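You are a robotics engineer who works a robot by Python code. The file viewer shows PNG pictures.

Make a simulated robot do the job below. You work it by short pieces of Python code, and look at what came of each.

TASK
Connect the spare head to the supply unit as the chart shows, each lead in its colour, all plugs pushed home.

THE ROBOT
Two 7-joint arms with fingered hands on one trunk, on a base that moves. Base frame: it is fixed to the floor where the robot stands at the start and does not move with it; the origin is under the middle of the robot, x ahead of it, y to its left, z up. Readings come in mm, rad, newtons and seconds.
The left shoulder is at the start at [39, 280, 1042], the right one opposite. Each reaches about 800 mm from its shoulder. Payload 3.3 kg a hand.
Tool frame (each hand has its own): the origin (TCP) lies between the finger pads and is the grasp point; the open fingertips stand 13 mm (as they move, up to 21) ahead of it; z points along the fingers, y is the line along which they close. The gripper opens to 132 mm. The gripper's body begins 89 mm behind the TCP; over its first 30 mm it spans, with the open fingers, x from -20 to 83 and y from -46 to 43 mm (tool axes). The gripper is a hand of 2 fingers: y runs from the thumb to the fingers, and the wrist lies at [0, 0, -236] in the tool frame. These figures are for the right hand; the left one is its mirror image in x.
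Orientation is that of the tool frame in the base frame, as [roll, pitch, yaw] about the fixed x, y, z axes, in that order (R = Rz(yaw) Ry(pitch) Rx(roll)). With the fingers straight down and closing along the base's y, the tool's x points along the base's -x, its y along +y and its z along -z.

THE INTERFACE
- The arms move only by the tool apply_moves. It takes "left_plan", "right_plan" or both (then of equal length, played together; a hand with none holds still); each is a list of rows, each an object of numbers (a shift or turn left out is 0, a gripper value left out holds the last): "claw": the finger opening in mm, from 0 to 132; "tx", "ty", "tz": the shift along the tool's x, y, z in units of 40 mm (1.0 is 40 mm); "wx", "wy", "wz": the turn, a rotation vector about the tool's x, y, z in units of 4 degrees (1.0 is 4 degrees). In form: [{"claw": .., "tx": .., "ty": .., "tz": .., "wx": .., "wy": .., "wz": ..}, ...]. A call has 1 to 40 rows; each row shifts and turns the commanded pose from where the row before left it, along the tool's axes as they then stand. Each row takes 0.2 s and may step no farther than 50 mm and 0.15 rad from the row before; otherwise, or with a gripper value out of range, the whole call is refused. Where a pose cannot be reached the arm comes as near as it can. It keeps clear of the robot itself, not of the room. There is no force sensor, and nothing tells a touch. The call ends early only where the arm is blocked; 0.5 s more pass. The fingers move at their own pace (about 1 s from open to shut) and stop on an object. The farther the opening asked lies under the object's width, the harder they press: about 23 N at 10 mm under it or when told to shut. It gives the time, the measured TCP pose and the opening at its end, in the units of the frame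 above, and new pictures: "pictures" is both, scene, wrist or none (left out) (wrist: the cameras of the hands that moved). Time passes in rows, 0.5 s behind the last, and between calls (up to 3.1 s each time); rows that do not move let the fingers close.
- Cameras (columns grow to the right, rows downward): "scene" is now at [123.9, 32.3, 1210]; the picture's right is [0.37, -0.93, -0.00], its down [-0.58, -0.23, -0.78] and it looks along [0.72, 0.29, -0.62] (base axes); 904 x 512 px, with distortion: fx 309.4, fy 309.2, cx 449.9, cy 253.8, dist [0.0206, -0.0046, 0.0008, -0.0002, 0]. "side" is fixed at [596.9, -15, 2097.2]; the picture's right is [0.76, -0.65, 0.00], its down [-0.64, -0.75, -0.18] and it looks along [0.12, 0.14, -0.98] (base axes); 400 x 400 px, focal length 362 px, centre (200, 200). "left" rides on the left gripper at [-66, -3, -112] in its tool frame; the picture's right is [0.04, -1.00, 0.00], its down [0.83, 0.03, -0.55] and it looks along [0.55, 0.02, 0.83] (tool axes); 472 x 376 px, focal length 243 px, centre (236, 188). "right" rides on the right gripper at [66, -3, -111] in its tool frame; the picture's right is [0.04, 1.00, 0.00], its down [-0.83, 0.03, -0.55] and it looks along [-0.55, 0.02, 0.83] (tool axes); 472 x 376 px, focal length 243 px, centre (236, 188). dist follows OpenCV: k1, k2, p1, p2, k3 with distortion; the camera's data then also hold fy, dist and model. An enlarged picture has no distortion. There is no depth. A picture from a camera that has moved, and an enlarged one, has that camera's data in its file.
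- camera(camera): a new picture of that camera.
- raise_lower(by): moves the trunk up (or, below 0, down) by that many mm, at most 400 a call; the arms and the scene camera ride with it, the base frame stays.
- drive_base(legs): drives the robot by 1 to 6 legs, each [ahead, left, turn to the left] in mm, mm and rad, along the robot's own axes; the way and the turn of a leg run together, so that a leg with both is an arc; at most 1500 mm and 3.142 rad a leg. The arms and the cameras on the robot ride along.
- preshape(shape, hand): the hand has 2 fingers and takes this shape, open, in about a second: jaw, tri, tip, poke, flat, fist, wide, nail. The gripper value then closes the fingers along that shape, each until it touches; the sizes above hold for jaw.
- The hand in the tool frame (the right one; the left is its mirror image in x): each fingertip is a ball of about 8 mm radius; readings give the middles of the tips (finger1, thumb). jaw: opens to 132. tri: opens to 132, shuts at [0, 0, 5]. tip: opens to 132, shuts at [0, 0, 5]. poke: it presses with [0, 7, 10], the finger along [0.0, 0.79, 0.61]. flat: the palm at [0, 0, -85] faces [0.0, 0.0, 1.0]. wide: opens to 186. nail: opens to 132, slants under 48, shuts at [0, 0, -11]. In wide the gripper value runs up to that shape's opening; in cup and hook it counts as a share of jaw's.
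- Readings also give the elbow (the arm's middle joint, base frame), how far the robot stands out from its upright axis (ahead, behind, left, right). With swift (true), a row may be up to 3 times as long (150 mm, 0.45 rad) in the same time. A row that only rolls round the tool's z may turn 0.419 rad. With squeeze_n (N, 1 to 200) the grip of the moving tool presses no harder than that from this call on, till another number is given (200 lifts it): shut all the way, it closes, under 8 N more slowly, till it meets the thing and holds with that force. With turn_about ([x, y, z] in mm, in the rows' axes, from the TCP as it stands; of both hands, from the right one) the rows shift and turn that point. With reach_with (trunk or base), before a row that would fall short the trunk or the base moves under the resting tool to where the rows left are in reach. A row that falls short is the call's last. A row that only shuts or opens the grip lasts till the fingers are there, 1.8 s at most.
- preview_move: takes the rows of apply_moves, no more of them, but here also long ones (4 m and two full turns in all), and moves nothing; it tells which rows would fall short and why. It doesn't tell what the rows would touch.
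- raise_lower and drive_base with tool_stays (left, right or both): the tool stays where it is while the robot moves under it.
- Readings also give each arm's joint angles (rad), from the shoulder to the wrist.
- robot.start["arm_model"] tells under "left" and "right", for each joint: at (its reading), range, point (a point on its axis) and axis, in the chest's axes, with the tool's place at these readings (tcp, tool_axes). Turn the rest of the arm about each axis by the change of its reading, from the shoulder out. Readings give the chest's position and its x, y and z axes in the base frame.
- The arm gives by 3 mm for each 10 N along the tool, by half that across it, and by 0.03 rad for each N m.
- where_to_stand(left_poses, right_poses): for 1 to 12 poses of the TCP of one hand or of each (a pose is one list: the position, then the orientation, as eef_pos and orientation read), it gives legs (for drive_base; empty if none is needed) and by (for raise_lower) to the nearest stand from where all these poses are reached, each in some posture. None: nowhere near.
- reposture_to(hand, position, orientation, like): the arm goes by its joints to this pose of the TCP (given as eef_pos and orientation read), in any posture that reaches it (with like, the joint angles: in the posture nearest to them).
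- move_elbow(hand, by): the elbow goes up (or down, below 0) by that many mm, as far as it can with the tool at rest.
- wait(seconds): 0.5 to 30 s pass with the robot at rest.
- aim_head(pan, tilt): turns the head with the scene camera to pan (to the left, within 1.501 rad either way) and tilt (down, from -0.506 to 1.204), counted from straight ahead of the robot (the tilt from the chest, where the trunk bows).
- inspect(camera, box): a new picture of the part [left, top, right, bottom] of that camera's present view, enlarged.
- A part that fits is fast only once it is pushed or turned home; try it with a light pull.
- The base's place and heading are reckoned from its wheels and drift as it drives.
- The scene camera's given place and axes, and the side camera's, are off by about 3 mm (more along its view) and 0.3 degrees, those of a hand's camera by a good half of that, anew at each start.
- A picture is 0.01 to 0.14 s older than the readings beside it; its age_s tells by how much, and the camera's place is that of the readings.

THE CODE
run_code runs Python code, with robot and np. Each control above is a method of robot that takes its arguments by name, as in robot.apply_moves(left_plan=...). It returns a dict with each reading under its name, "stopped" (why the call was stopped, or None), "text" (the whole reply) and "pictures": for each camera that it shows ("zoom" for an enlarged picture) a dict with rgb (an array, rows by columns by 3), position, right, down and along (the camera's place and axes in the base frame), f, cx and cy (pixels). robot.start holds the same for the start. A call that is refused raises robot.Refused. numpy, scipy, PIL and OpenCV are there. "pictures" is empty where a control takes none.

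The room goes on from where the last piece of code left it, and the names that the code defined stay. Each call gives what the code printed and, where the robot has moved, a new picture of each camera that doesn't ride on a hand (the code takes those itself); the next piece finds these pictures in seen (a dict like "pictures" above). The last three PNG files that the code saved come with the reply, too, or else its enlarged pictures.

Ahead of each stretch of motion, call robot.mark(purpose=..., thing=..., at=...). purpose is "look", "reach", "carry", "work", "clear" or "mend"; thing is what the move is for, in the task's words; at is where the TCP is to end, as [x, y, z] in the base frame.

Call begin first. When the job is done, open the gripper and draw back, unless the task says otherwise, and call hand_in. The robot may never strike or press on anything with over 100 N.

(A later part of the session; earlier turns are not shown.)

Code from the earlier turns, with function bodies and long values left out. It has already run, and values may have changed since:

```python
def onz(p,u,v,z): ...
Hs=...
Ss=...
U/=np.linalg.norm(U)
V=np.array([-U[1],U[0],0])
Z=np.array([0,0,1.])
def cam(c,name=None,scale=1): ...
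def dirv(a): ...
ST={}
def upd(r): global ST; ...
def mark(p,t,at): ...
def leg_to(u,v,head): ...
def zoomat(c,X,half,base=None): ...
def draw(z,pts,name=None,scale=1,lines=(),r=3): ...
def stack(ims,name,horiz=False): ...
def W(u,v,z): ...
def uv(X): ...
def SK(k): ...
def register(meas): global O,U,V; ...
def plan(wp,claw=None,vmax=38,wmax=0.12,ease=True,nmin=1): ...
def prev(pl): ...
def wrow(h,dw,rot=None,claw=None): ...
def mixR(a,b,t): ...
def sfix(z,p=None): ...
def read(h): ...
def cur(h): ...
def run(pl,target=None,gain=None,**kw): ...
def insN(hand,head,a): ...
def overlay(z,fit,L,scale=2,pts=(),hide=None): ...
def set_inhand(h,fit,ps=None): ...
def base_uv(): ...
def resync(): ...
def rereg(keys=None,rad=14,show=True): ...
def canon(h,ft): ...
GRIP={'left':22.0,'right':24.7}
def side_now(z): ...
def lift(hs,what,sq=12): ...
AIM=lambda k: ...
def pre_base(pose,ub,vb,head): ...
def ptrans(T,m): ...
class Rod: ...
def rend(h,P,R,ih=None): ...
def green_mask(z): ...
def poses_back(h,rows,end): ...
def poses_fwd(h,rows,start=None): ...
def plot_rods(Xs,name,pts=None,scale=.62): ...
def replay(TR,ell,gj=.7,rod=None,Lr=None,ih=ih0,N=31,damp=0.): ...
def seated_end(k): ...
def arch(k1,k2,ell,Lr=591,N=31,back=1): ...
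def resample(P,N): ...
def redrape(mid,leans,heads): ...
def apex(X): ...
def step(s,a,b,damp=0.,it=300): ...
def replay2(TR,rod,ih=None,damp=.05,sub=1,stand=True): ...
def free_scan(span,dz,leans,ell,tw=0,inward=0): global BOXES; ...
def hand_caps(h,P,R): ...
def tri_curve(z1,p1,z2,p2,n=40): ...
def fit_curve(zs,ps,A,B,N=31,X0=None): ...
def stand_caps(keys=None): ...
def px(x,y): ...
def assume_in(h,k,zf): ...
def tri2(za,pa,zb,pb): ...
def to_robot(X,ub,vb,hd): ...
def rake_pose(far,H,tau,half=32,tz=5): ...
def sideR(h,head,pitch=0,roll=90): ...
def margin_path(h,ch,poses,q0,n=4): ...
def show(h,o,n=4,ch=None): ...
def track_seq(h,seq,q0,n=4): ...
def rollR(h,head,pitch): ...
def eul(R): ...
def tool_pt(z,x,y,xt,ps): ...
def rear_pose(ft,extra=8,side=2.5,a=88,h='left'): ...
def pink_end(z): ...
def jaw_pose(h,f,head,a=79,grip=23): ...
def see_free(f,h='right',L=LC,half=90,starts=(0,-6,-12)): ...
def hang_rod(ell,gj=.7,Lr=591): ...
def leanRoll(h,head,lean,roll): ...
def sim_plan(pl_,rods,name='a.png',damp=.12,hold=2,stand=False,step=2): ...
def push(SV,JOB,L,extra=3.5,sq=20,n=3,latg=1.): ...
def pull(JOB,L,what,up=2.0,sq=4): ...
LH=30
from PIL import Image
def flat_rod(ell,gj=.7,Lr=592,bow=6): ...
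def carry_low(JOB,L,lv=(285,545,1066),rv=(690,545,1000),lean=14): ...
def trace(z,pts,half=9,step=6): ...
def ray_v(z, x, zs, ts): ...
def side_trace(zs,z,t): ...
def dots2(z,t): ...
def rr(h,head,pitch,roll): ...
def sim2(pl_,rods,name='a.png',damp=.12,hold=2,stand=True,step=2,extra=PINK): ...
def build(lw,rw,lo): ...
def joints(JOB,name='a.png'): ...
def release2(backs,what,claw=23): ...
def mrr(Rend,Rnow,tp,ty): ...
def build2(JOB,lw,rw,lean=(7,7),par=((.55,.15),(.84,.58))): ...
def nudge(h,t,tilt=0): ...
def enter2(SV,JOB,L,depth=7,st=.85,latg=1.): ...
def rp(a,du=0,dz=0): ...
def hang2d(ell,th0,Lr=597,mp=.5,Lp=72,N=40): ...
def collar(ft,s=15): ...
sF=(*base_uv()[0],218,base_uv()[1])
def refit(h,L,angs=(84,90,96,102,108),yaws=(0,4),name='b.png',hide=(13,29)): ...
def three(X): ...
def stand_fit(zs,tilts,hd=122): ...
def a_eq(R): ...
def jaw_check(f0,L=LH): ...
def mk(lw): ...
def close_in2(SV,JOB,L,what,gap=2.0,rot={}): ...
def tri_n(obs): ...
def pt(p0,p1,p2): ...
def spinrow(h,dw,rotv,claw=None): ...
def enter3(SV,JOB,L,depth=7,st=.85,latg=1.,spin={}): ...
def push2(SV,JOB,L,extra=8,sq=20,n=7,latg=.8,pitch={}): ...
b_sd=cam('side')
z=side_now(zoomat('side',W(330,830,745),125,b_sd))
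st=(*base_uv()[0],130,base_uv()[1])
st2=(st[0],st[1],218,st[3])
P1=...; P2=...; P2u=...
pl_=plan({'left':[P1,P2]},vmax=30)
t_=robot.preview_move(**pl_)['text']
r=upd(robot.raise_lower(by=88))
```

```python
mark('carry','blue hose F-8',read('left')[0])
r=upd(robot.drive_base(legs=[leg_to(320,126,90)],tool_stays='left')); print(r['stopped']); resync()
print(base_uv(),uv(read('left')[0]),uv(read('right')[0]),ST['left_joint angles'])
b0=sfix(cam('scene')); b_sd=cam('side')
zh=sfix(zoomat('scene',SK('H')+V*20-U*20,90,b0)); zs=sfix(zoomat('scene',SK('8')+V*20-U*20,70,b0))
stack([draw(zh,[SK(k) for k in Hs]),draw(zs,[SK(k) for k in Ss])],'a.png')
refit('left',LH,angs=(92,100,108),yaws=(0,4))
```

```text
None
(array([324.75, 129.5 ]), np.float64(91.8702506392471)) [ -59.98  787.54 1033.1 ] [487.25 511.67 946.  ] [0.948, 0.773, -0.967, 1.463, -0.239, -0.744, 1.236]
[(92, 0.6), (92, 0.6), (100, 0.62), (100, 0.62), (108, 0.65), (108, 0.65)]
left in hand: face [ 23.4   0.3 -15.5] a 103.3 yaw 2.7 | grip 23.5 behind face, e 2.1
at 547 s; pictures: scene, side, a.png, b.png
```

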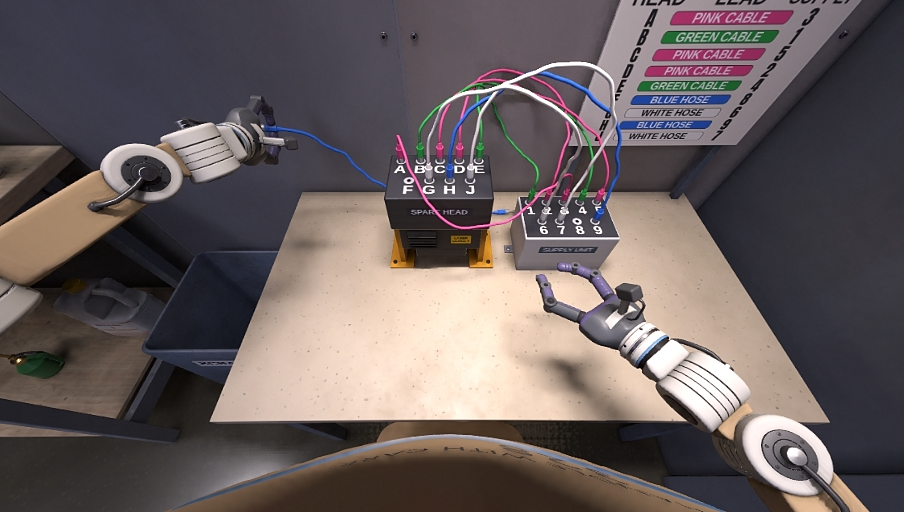

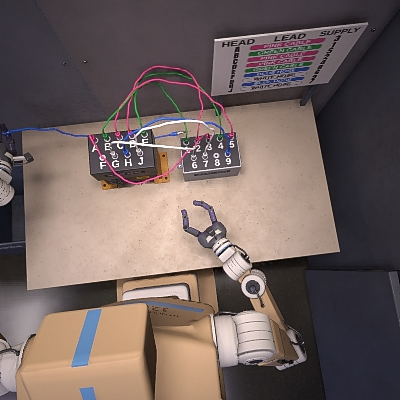

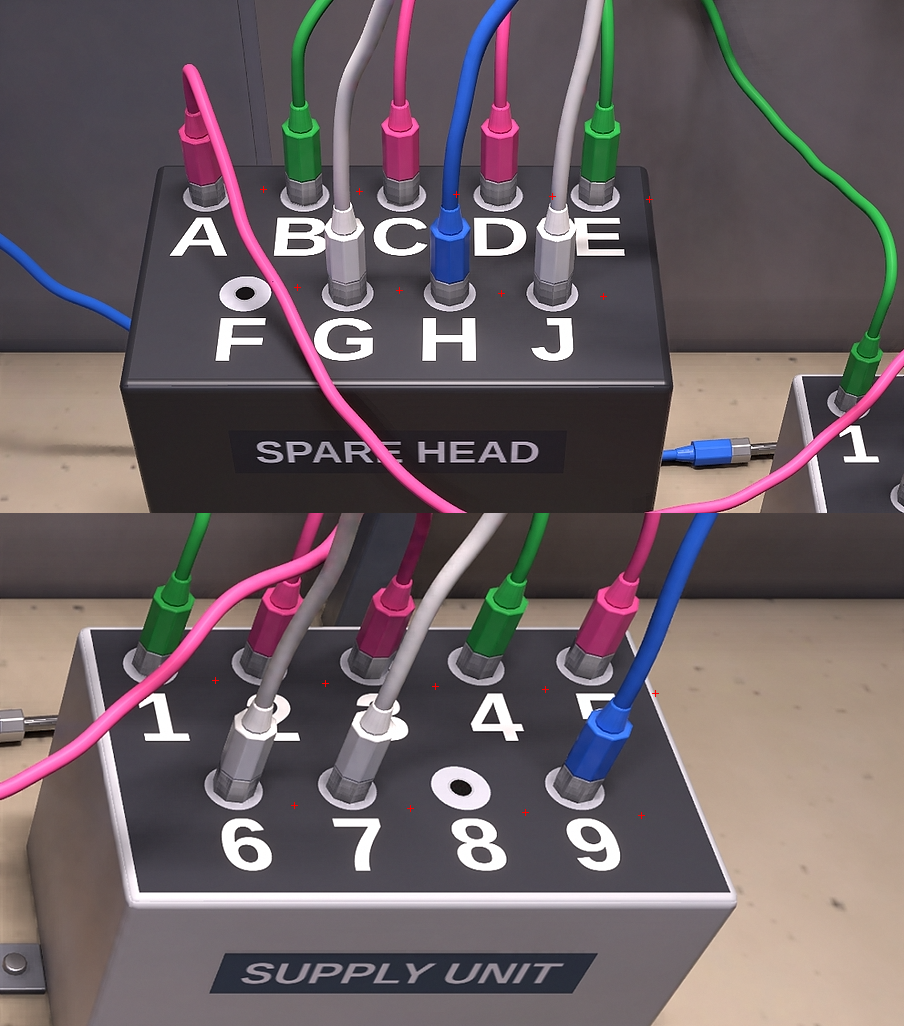

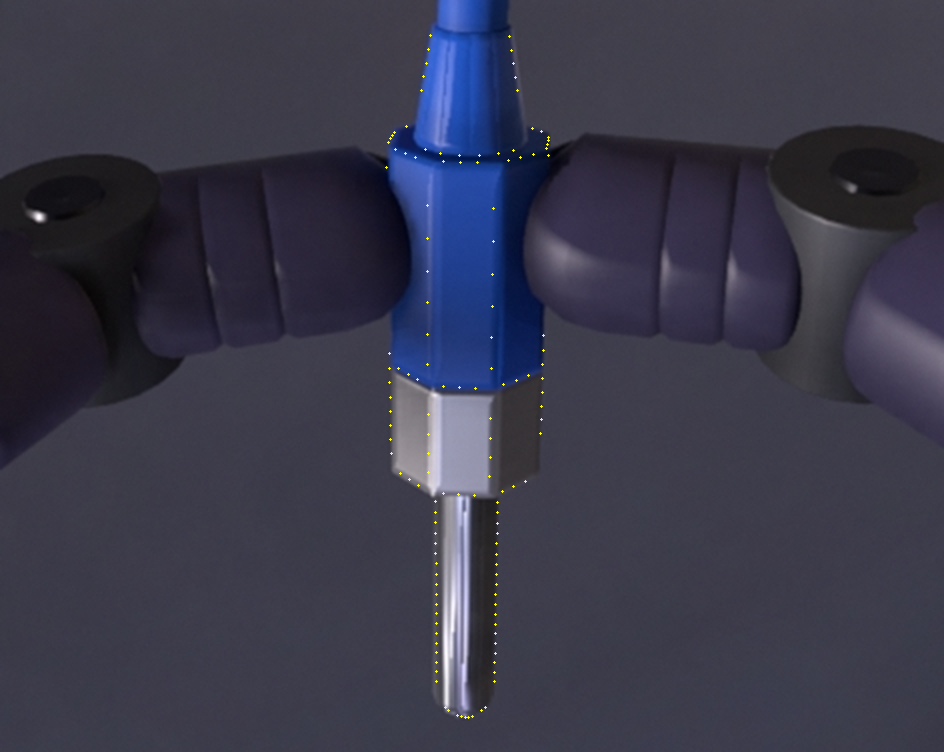

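```python
register({'F':onz(zh,246,293,SK('F')[2]),'8':onz(zs,461,787-513,SK('8')[2])})
rereg(keys=['F','8'],rad=5,show=False)
sF=(*base_uv()[0],218,base_uv()[1]); print(uv(read('left')[0]))
L1=(W(-70,797,1210),rr('left',95,4,-20)); L2=(W(-75,795,1412),rr('left',93,-7,-32))
C1=(W(-72,690,1416),rr('left',88,-7,-32)); C2=(W(-15,612,1416),rr('left',80,-5,-32)); C3=(W(200,568,1402),rr('left',68,3,-32))
track_seq('left',[(sF,p) for p in [cur('left'),L1,L2,C1,C2,C3]],ST['left_joint angles']); print([np.round(a_eq(p[1]),2).tolist() for p in (L1,L2,C1,C2,C3)])
pl_=plan({'left':[L1,L2]},vmax=26); prev(pl_)
prev(plan({'left':[L1,L2,C1,C2,C3]},vmax=26))
```

```text
frame [  0.11 -27.3    0.  ] -29.967523229820255 res {'F': [0.1, 0.0], '8': [-0.1, -0.0]}
frame [ -0.3  -27.17   0.  ] -29.971475850131572 res {'F': [-0.1, -0.0], '8': [0.1, 0.0]}
base (array([322.24, 129.81]), np.float64(89.5590865437372))
[ -35.63  802.83 1033.1 ]
   0 [ -36.  803. 1033.] [ 0.96  0.76 -0.97  1.44 -0.23 -0.73  1.23] m 1.07 e 0.0 elbow [-140.  348. 1140.]
   1 [ -70.  797. 1210.] [ 1.1   0.95 -0.99  1.66 -0.05 -0.74  0.93] m 0.85 e 0.0 elbow [-180.  329. 1187.]
   2 [ -75.  795. 1412.] [ 1.48  0.91 -0.88  1.55 -0.38 -0.68  0.81] m 0.84 e 0.0 elbow [-173.  352. 1258.]
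   3 [ -72.  690. 1416.] [ 1.45  1.22 -0.77  1.99 -0.65 -0.66  1.18] m 0.53 e 0.0 elbow [-223.  277. 1265.]
   4 [ -15.  612. 1416.] [ 1.6   1.3  -0.72  2.29 -0.98 -0.57  1.59] m 0.22 e 0.1 elbow [-233.  250. 1284.]
   5 [ 200.  568. 1402.] [ 2.54  0.66 -1.59  2.39 -1.21 -0.6   2.5 ] m 0.09 e 0.3 elbow [-113.  300. 1462.]
[[101.56, 0.35], [76.95, 0.54], [76.95, 0.54], [80.63, 0.54], [95.65, 0.53]]
rows 17 | every row is in reach
left fingertips at the last pose, as now bent (base frame): [[330.0, 686.0, 1420.0], [320.0, 694.0, 1400.0]]
rows 34 | every row is in reach
left fingertips at the last pose, as now bent (base frame): [[450.0, 354.0, 1412.0], [441.0, 364.0, 1391.0]]
at 547 s; pictures: scene, side, 1813_zoom.png, 1814_zoom.png
```

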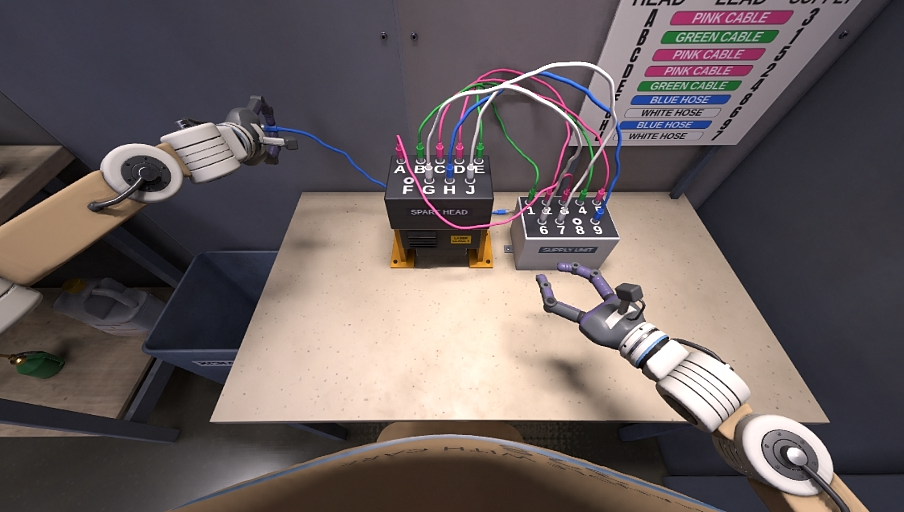

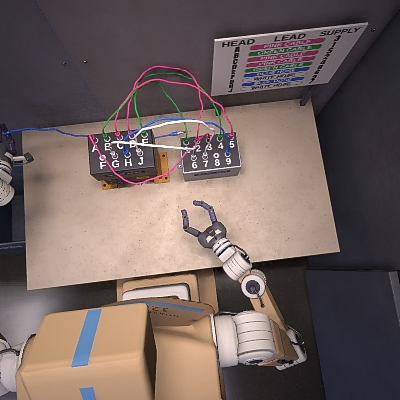

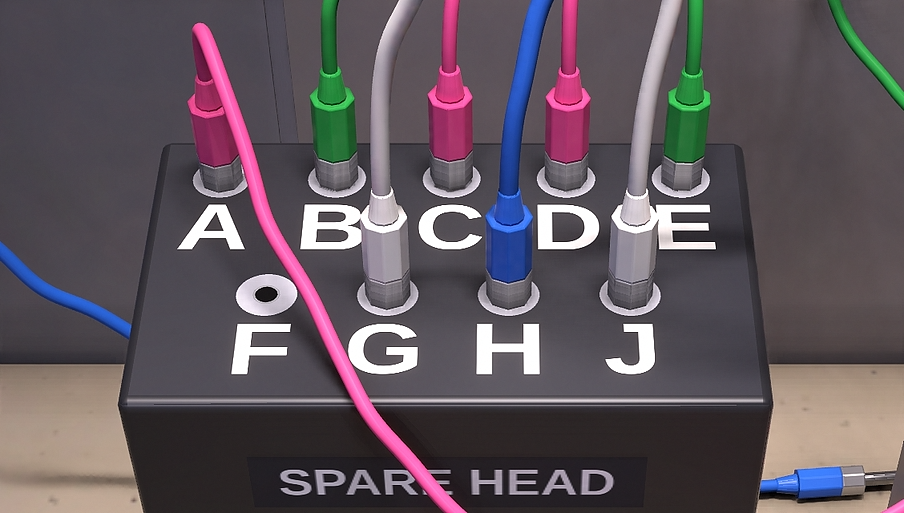

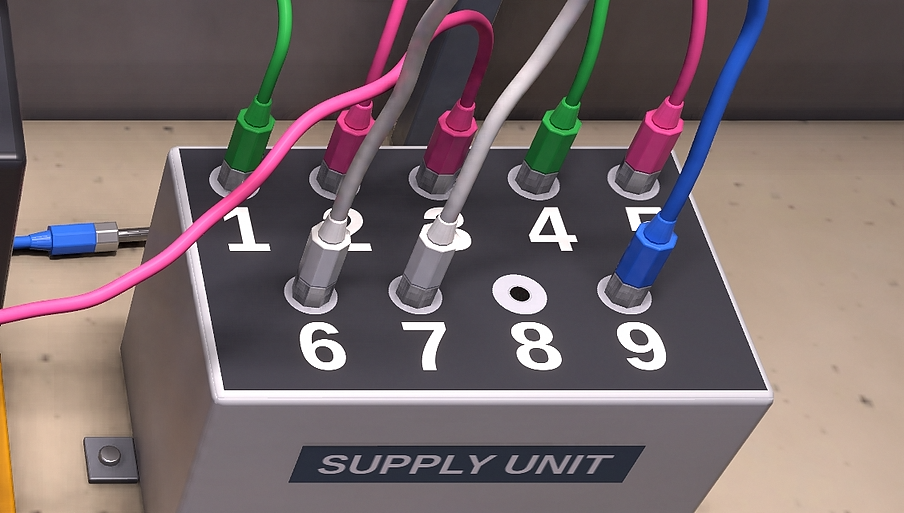

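```python
mark('carry','blue hose F-8',L2[0]); run(pl_)
b_sc=cam('scene'); b_sd=cam('side')
refit('left',LH,angs=(84,92,100,108),yaws=(0,4,8))
z1=sfix(zoomat('scene',W(20,790,790),70,b_sc)); z2=side_now(zoomat('side',W(20,790,790),50,b_sd))
stack([Image.fromarray(np.array(z['rgb']).astype(np.uint8)) for z in (z1,z2)],'a.png',True)
```

```text
left read [ -75.9  796.2 1410.9] lag [-0.9  1.2 -1.1] rot [-0.1 -0.  -0.2] grip 9.4 q [ 1.46  0.91 -0.85  1.57 -0.4  -0.69  0.81]
[(84, 0.57), (84, 0.46), (84, 0.34), (92, 0.7), (92, 0.71), (92, 0.35), (100, 0.72), (100, 0.72), (100, 0.44), (108, 0.7), (108, 0.72), (108, 0.34)]
left in hand: face [ 23.7   0.8 -14.1] a 99.3 yaw 3.9 | grip 23.7 behind face, e 1.8
at 555 s; pictures: scene, side, b.png, a.png
```

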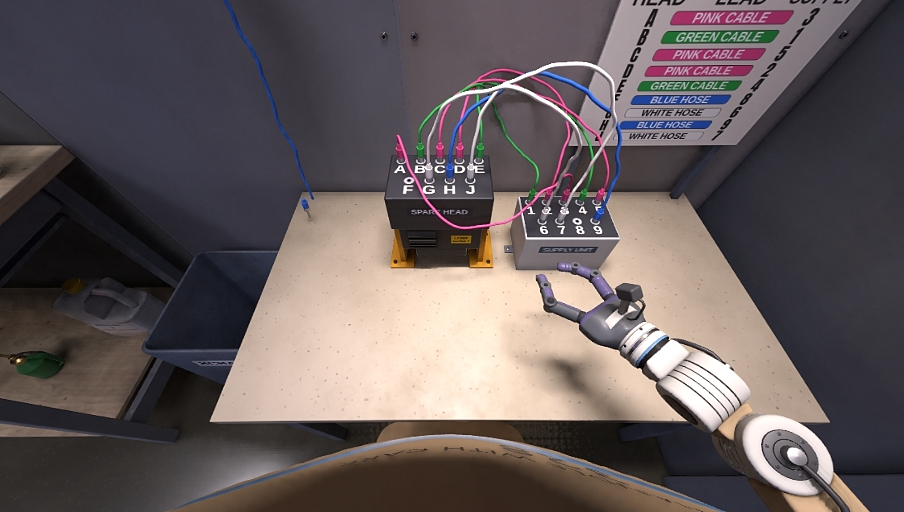

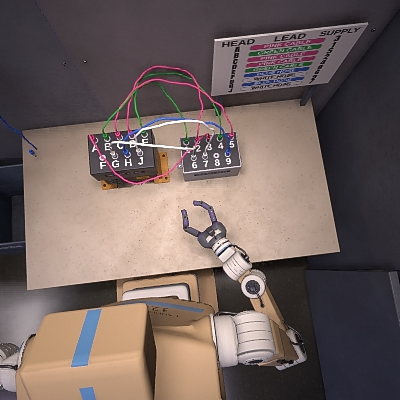

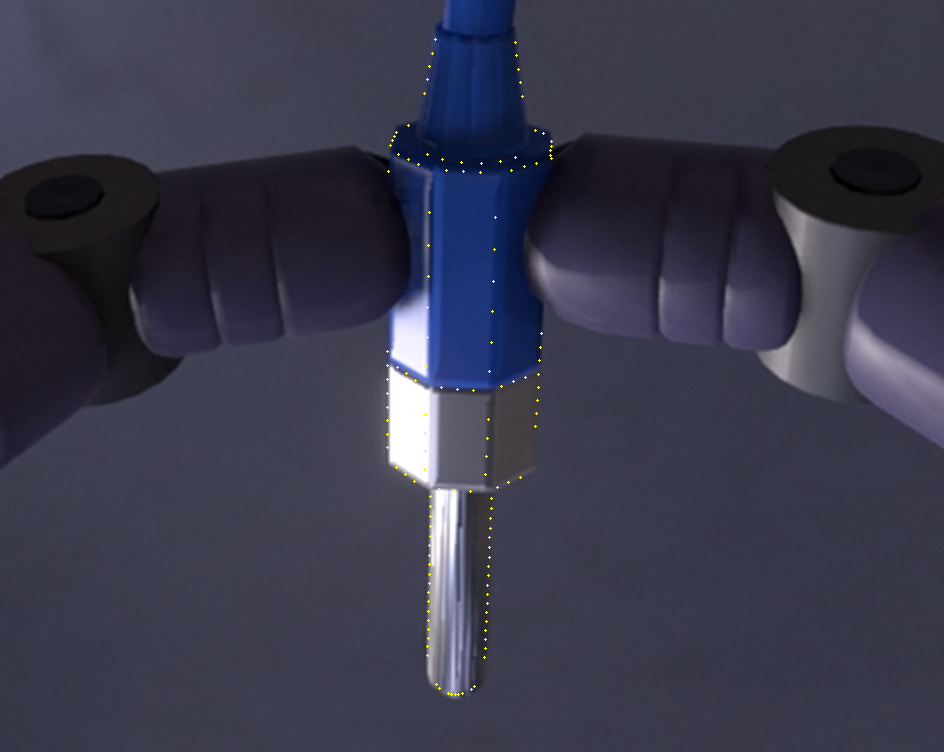

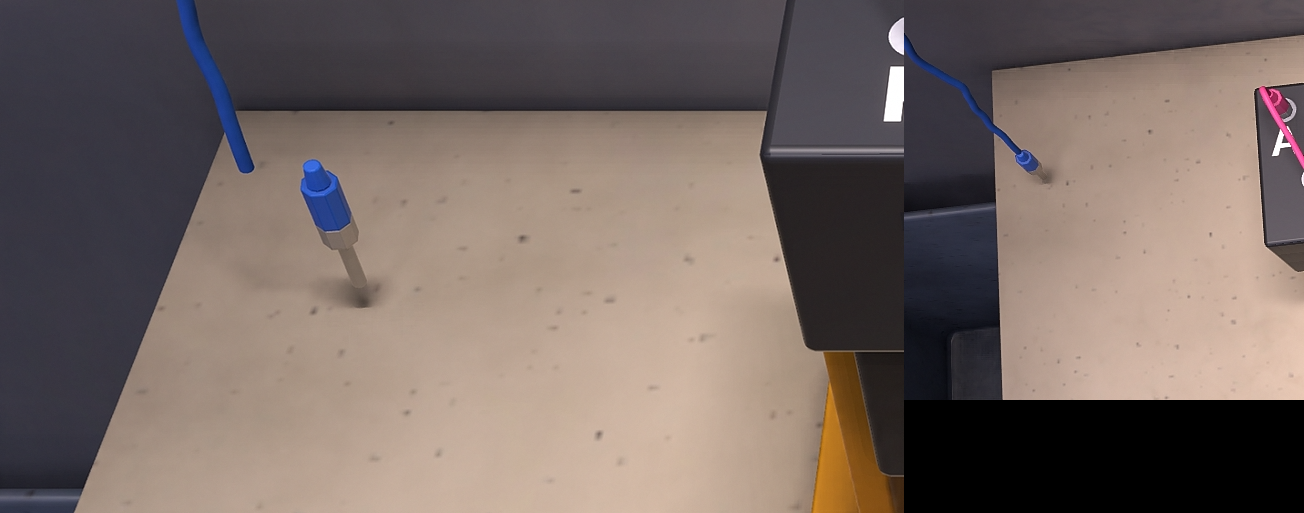

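```python
C1=(W(-72,690,1418),rr('left',88,-7,-32)); C2=(W(-15,612,1418),rr('left',80,-6,-32)); C2b=(W(120,575,1412),rr('left',72,-2,-32)); C3=(W(200,568,1399),rr('left',68,4,-32))
Pr,Rr=cur('right'); RW=(W(325,462,797),insN('right',130,80))
wr=[(Pr*(1-t)+RW[0]*t+Z*20*np.sin(np.pi*t),mixR(Rr,RW[1],t)) for t in (.2,.45,.8)]+[RW]
pl_=plan({'left':[C1,C2,C2b,C3],'right':wr},vmax=22); prev(pl_)
track_seq('right',[(sF,p) for p in [cur('right')]+wr],ST['right_joint angles'])
track_seq('left',[(sF,p) for p in [cur('left'),C1,C2,C2b,C3]],ST['left_joint angles'])
```

```text
rows 22 | every row is in reach
left fingertips at the last pose, as now bent (base frame): [[451.0, 353.0, 1409.0], [441.0, 363.0, 1388.0]]
right fingertips at the last pose, as now bent (base frame): [[534.0, 220.0, 796.0], [489.0, 212.0, 796.0]]
   0 [500. 505. 946.] [-0.42  0.44 -0.15  2.2  -0.29 -0.27  1.92] m 0.31 e 0.0 elbow [ 722.   62. 1009.]
   1 [465. 496. 928.] [-0.41  0.35 -0.23  2.14 -0.26 -0.23  1.79] m 0.33 e 0.0 elbow [ 697.   58. 1000.]
   2 [421. 486. 899.] [-0.4   0.26 -0.33  2.   -0.23 -0.14  1.65] m 0.41 e 0.0 elbow [669.  57. 992.]
   3 [360. 471. 839.] [-0.33  0.15 -0.46  1.68 -0.19  0.07  1.49] m 0.55 e 0.0 elbow [632.  73. 981.]
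   4 [325. 462. 797.] [-0.25  0.08 -0.54  1.41 -0.15  0.24  1.43] m 0.48 e 0.0 elbow [611.  95. 974.]
   0 [ -76.  796. 1411.] [ 1.47  0.9  -0.86  1.54 -0.38 -0.68  0.79] m 0.97 e 0.0 elbow [-171.  353. 1256.]
   1 [ -72.  690. 1418.] [ 1.44  1.21 -0.74  1.98 -0.67 -0.66  1.18] m 0.53 e 0.0 elbow [-222.  279. 1264.]
   2 [ -15.  612. 1418.] [ 1.56  1.31 -0.68  2.29 -0.95 -0.59  1.56] m 0.22 e 0.1 elbow [-233.  250. 1280.]
   3 [ 120.  575. 1412.] [ 2.32  0.96 -1.36  2.46 -1.24 -0.64  2.25] m 0.05 e 0.4 elbow [-178.  293. 1394.]
   4 [ 200.  568. 1399.] [ 2.6   0.66 -1.67  2.39 -1.15 -0.58  2.5 ] m 0.06 e 0.4 elbow [-112.  289. 1470.]
at 558 s; pictures: scene, side
```

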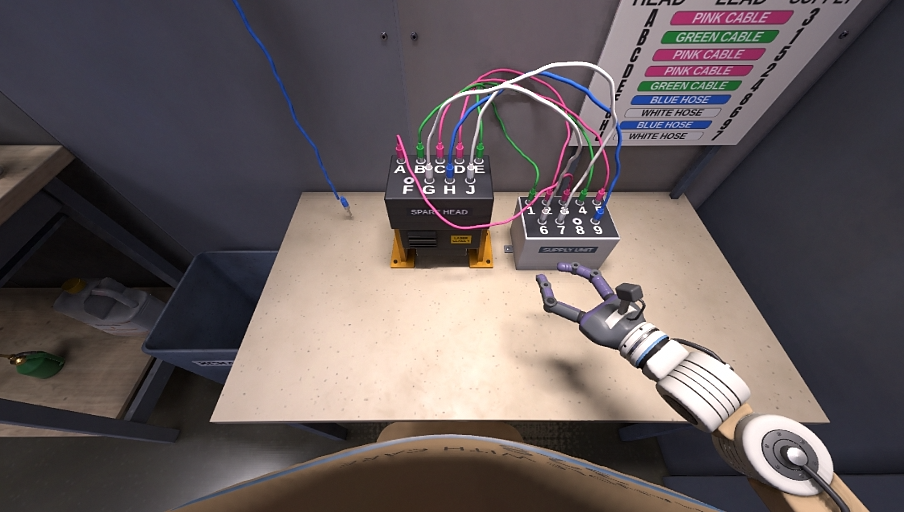

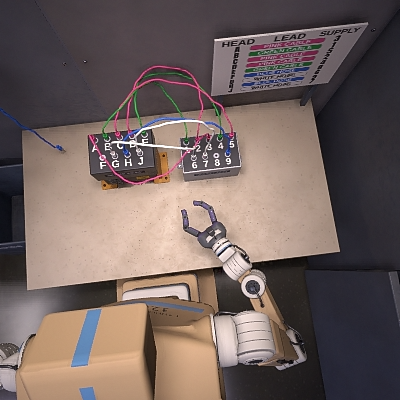

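```python
C2b=(W(120,583,1412),rr('left',72,-2,-32)); C3=(W(200,574,1399),rr('left',68,4,-32))
pl_=plan({'left':[C1,C2,C2b,C3],'right':wr},vmax=22); t_=robot.preview_move(**pl_)['text']; assert t_.startswith('every'),t_
for r_ in pl_['right_plan']: r_['claw']=34
for r_ in pl_['left_plan']: r_['claw']=0
mark('carry','blue hose F-8',C3[0]); run(pl_,squeeze_n=10)
b_sc=cam('scene'); b_sd=cam('side'); b_r=cam('right')
refit('left',LH,angs=(84,92,100),yaws=(0,4))
zs=three(W(254,532,775)); stack([Image.fromarray(np.array(z['rgb']).astype(np.uint8)) for z in zs],'a.png',True)
```

```text
left read [ 199.3  572.6 1398.5] lag [-0.7 -1.4 -0.5] rot [-0.1 -0.1  0.1] grip 9.0 q [ 2.46  0.65 -1.49  2.38 -1.28 -0.58  2.49]
right read [323.3 461.7 796.7] lag [-1.7 -0.3 -0.3] rot [-0.1 -0.1 -0.3] grip 33.3 q [-0.28  0.06 -0.5   1.43 -0.19  0.22  1.4 ]
[(84, 0.54), (84, 0.51), (92, 0.67), (92, 0.67), (100, 0.67), (100, 0.68)]
left in hand: face [ 23.2   1.1 -12.1] a 95.5 yaw 5.0 | grip 23.1 behind face, e 2.1
at 570 s; pictures: scene, side, b.png, a.png
```

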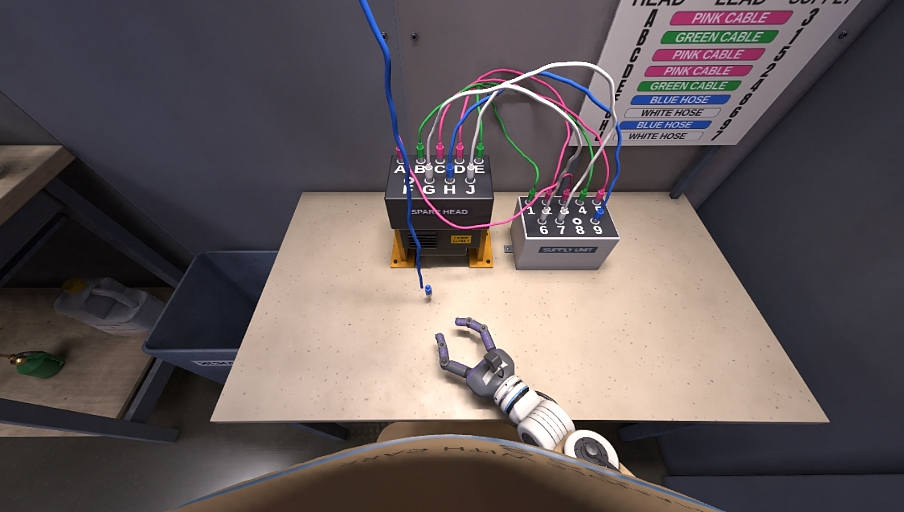

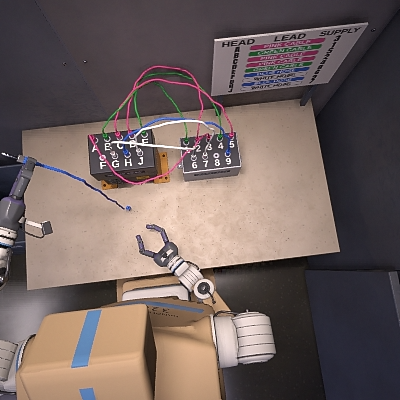

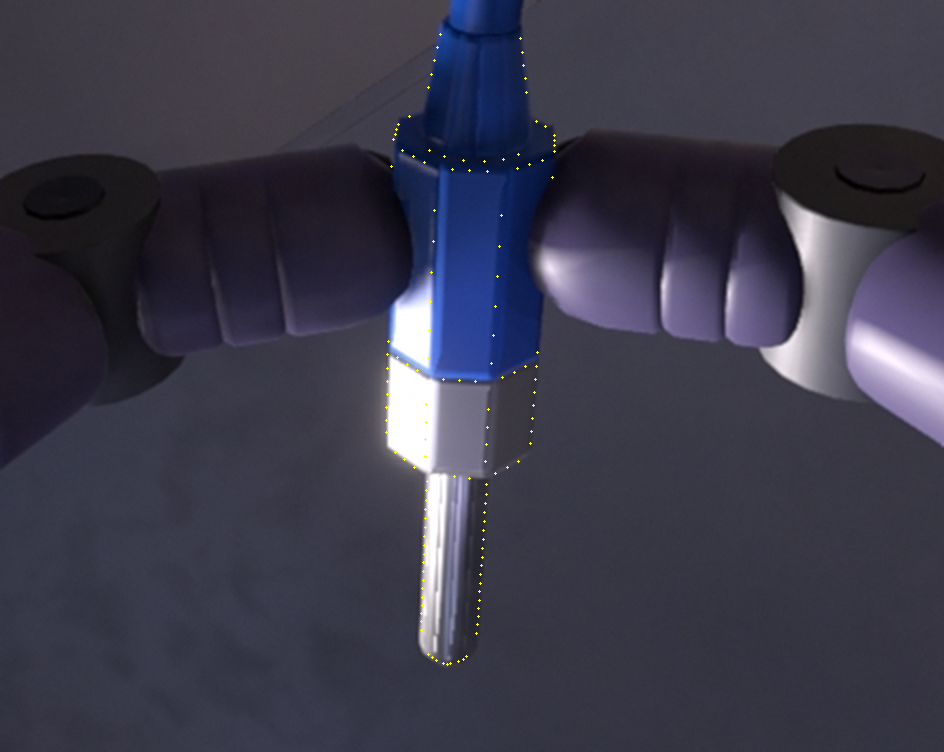

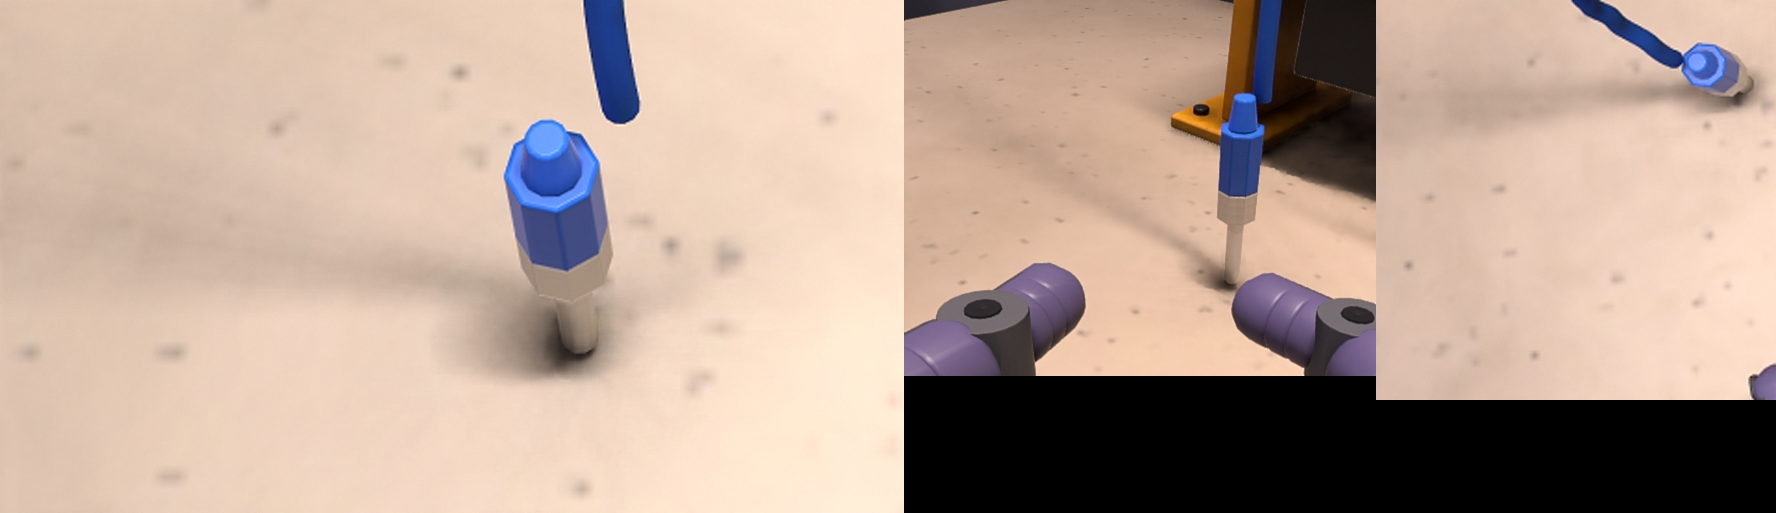

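```python
run({'left_plan':[wrow('left',-Z*1.5,claw=0),wrow('left',-Z*1.5,claw=0)]},squeeze_n=15)
robot.wait(seconds=2.0)
b_sc=cam('scene'); b_sd=cam('side'); b_r=cam('right')
zs=three(W(262,545,775)); stack([Image.fromarray(np.array(z['rgb']).astype(np.uint8)) for z in zs],'a.png',True)
```

```text
left read [ 200.2  575.  1395.8] lag [0.7 2.  0.1] rot [ 0.2  0.1 -0.2] grip 8.2 q [ 2.49  0.65 -1.55  2.38 -1.24 -0.59  2.49]
at 576 s; pictures: scene, side, a.png
```

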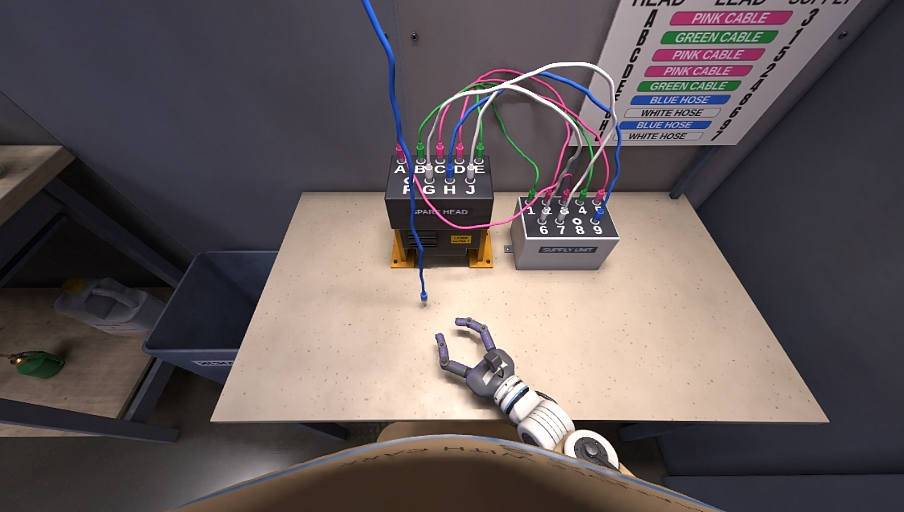

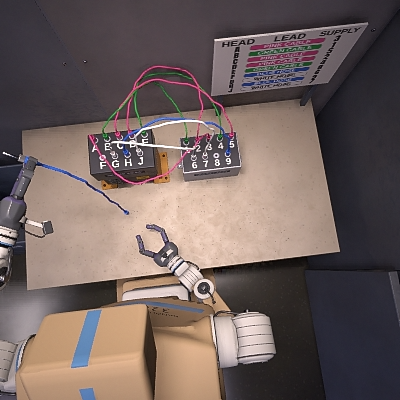

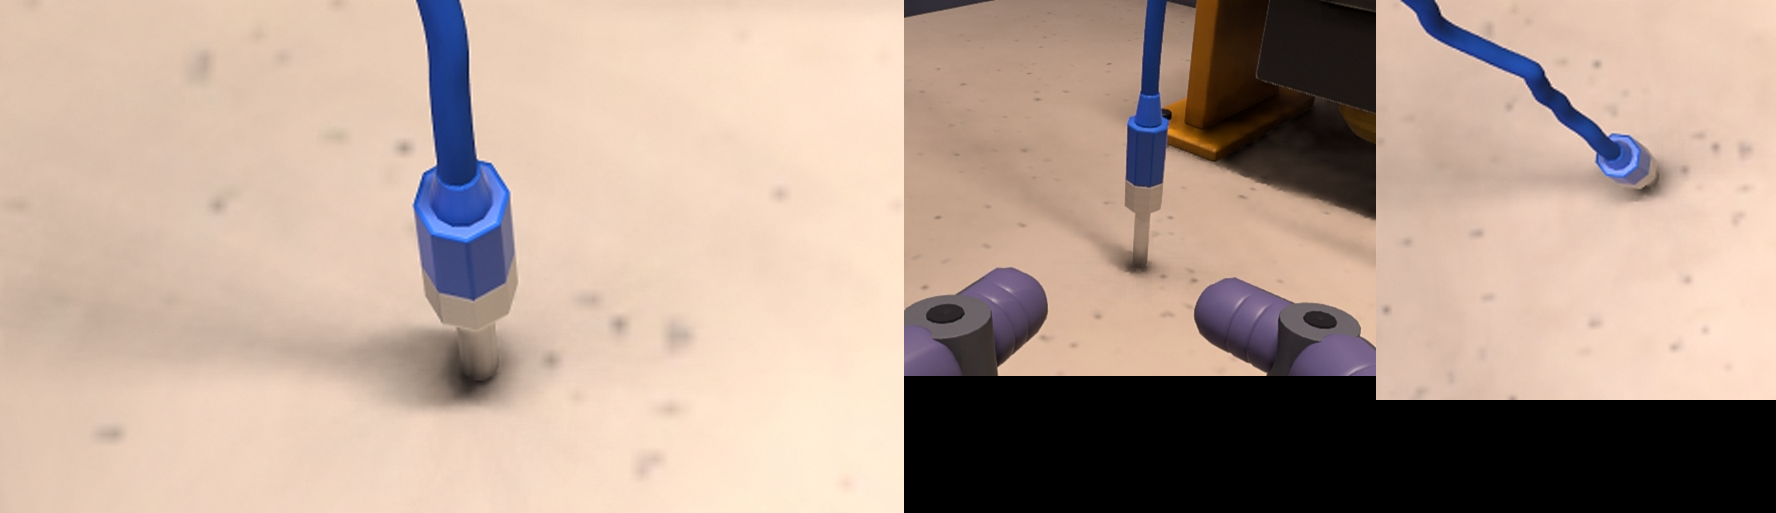

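```python
b_sc=cam('scene'); b_sd=cam('side'); b_r=cam('right')
zs_old=zs; zs=three(W(262,545,775))
def bluec(z):
    a=np.array(z['rgb']).astype(float); m=(a[...,2]>a[...,0]+50); m[:100]=False; y,x=np.nonzero(m); return x.mean().round(1),y.mean().round(1)
print([bluec(z) for z in zs_old],[bluec(z) for z in zs])
TIP=onz(zs[0],479,367,740.5); print(uv(TIP),uv(onz(zs[1],236,266,739)))
TIP=TIP-Z*2
s,g=stand_fit(zs,[(0,0),(4,0),(-4,0),(0,4),(0,-4)],hd=125)
stack([overlay(zs[0],g,LH,scale=1).crop((200,0,750,513)),overlay(zs[1],g,LH,scale=1.36),overlay(zs[2],g,LH,scale=1.28)],'a.png',True)
```

```text
[(np.float64(460.0), np.float64(204.7)), (np.float64(240.8), np.float64(140.7)), (np.float64(224.7), np.float64(141.7))] [(np.float64(459.9), np.float64(204.5)), (np.float64(240.5), np.float64(140.2)), (np.float64(224.7), np.float64(141.7))]
[261.37 546.24 740.5 ] [262.91 546.56 739.  ]
[1.34, 1.27, 1.34, 1.11, 1.39] [261.9 546.8 767.7] tilt [-0.8  1. ] n heading 126.5 tip [261.5 547.3 737.7]
at 576 s; pictures: a.png
```

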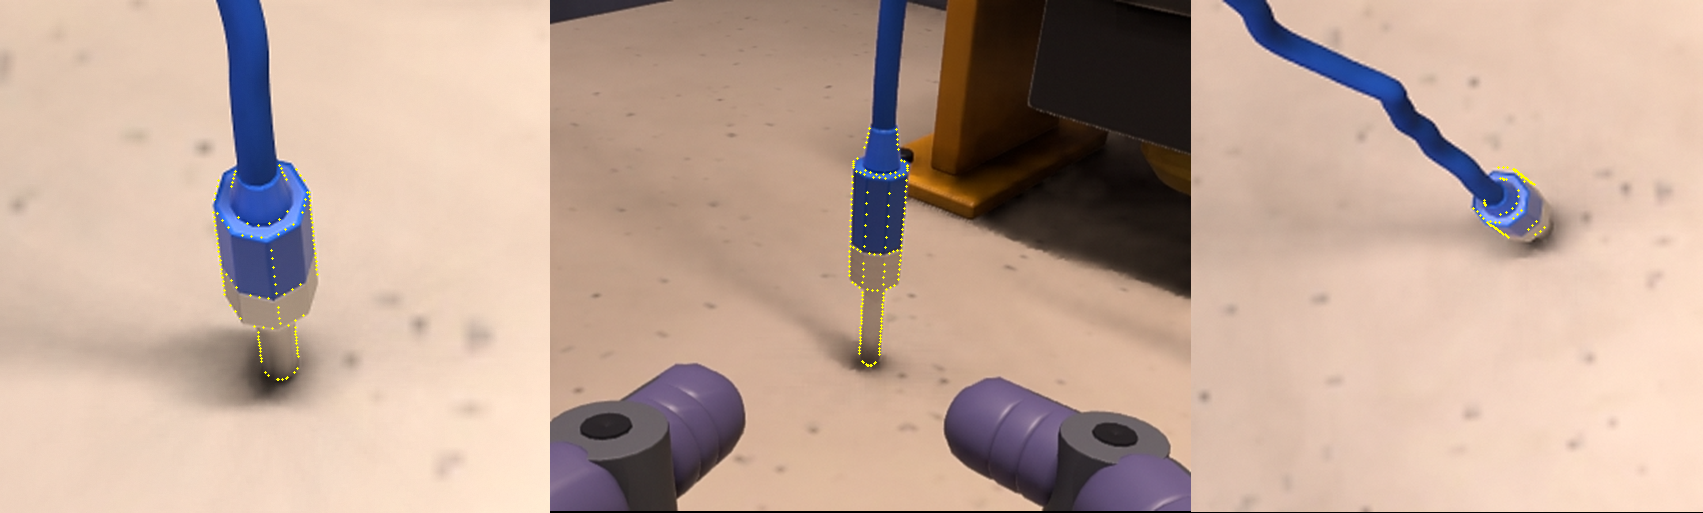

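```python
gp=jaw_pose('right',g,124,a=80); hdv=dirv(124); print(uv(gp[0]))
pl_=plan({'right':[(gp[0]-hdv*35+Z*2,gp[1]),gp]},vmax=18,claw={'right':28}); t_=robot.preview_move(**pl_)['text']; assert t_.startswith('every'),t_
mark('reach','blue hose F-8',gp[0]); run(pl_,gain=0.7)
b_sc=cam('scene'); b_sd=cam('side'); g,g1=jaw_check(g)
P,R=read('right'); print([np.degrees(np.arctan2(-q[2]@V,-q[2]@U)).round(1) for q in (g,g1)])
```

```text
[265.08 543.02 791.35]
right read [266.5 544.8 789.8] lag [ 1.4  1.7 -1.6] rot [-0.1  0.   0.2] grip 27.4 q [ 0.03 -0.12 -0.71  1.01  0.13  0.32  1.55]
fixed cams [261.9 546.2 768.7] [-0.8  1.1] grip point in tool [ 2.4 -3.   2.8]
hand cam [261.  548.2 767.2] [-0.1 -0. ] grip point in tool [ 1.3 -2.5  5.8]
tips [[0.2, 21.3, 6.2], [0.1, -23.0, 3.5]] 27.4
[np.float64(124.2), np.float64(123.9)]
at 579 s; pictures: scene, side, a.png
```

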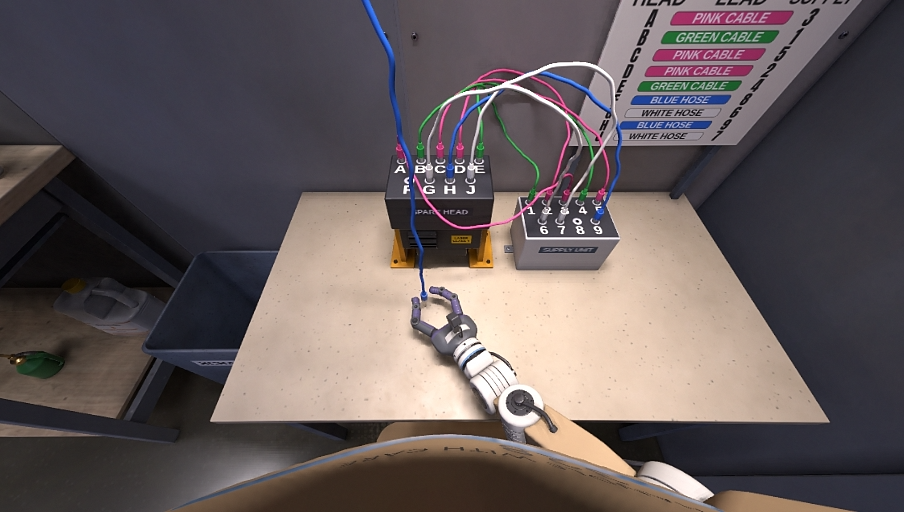

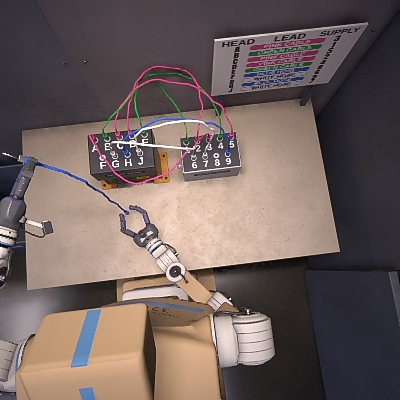

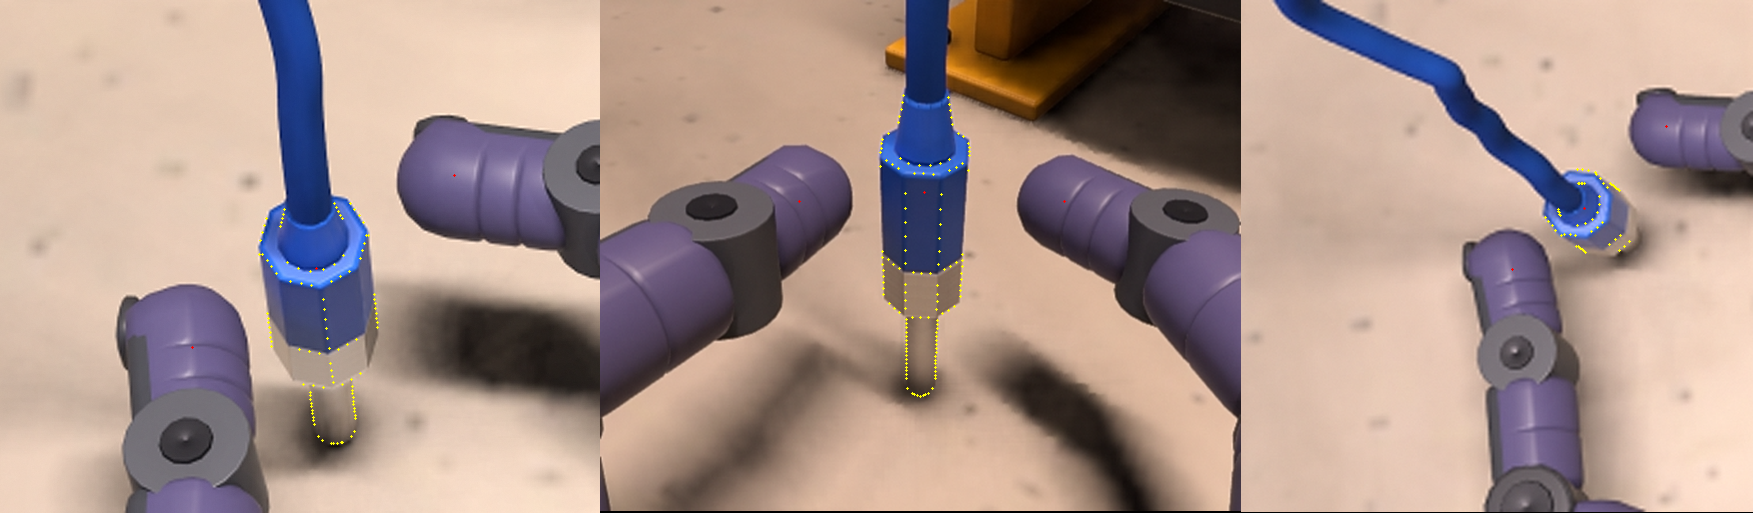

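```python
run({'right_plan':[dict(tx=2.0/40,ty=-1.5/40,tz=-1.6/40,claw=22),dict(claw=17.5)]},squeeze_n=6)
b_sc=cam('scene'); b_sd=cam('side'); g,g1=jaw_check(g)
```

```text
right read [266.2 542.3 792.6] lag [ 0.6 -0.1  0.1] rot [-0.   0.   0.1] grip 16.1 q [ 0.02 -0.12 -0.71  1.03  0.13  0.31  1.55]
fixed cams [261.9 546.2 768.5] [-0.9  1.2] grip point in tool [-0.3 -1.3  5.2]
hand cam [261.1 547.4 767.4] [-0.2  0.1] grip point in tool [-1.1 -1.2  7.3]
tips [[0.4, 16.1, 4.9], [-0.1, -16.4, 5.4]] 16.1
at 581 s; pictures: scene, side, a.png
```

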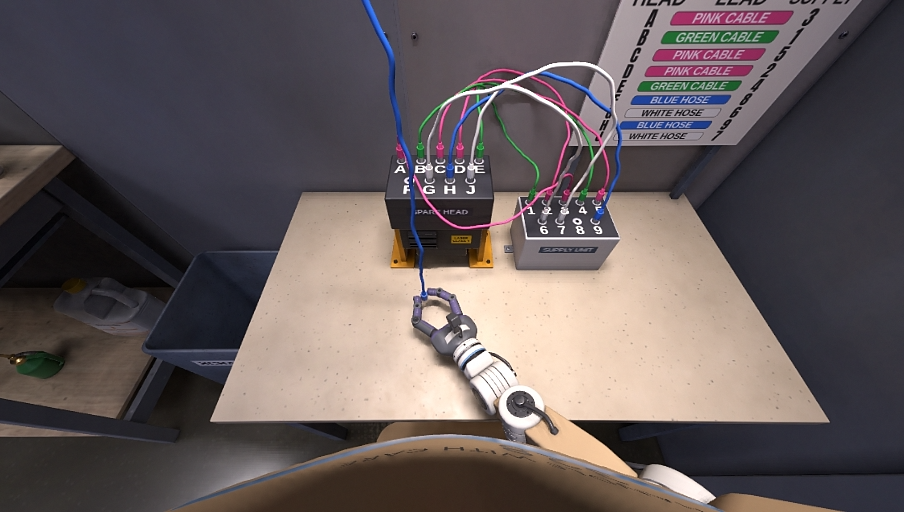

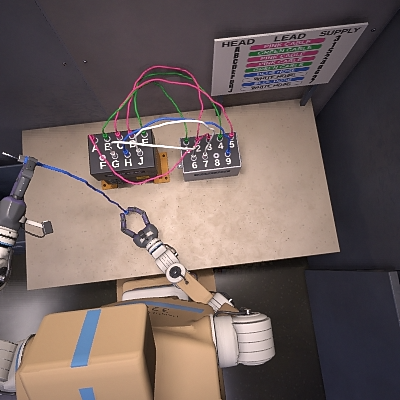

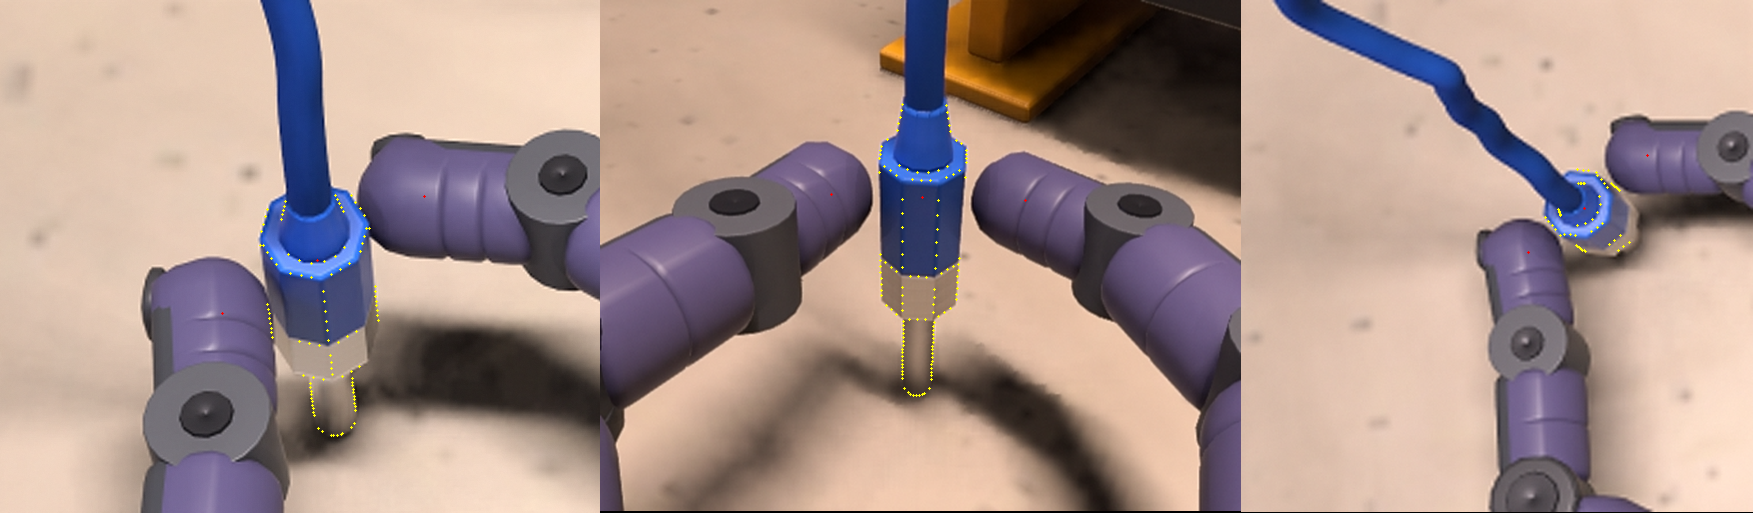

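```python
run({'right_plan':[dict(claw=13.5),dict(claw=10)]},squeeze_n=6)
assert ST['right_grip_width']>11.5
run({'right_plan':[dict(claw=6)]},squeeze_n=13)
b_sc=cam('scene'); b_sd=cam('side'); g,g1=jaw_check(g)
set_inhand('right',canon('right',g),read('right'))
refit('left',LH,angs=(88,95,102),yaws=(2,6))
```

```text
right read [266.2 542.3 792.6] lag [ 0.6 -0.1  0.1] rot [-0.   0.   0.1] grip 12.6 q [ 0.02 -0.12 -0.71  1.03  0.13  0.31  1.55]
right read [266.2 542.3 792.6] lag [ 0.6 -0.1  0.1] rot [-0.  0. -0.] grip 12.0 q [ 0.02 -0.12 -0.71  1.03  0.13  0.31  1.55]
fixed cams [263.4 545.5 769.2] [-1.2  0.6] grip point in tool [ 0.1 -0.3  3.8]
hand cam [262.7 546.9 767.1] [ 0.3 -1.4] grip point in tool [-1.5 -0.   6.7]
tips [[0.3, 12.8, 4.4], [-0.5, -12.8, 3.5]] 12.0
right in hand: face [-22.5  -0.4   7.8] a 80.0 yaw -0.4 | grip 22.7 behind face, e -0.7
[(88, 0.64), (88, 0.6), (95, 0.68), (95, 0.67), (102, 0.67), (102, 0.67)]
left in hand: face [ 23.2   1.1 -12.3] a 95.6 yaw 4.6 | grip 23.2 behind face, e 2.0
at 583 s; pictures: scene, side, a.png, b.png
```

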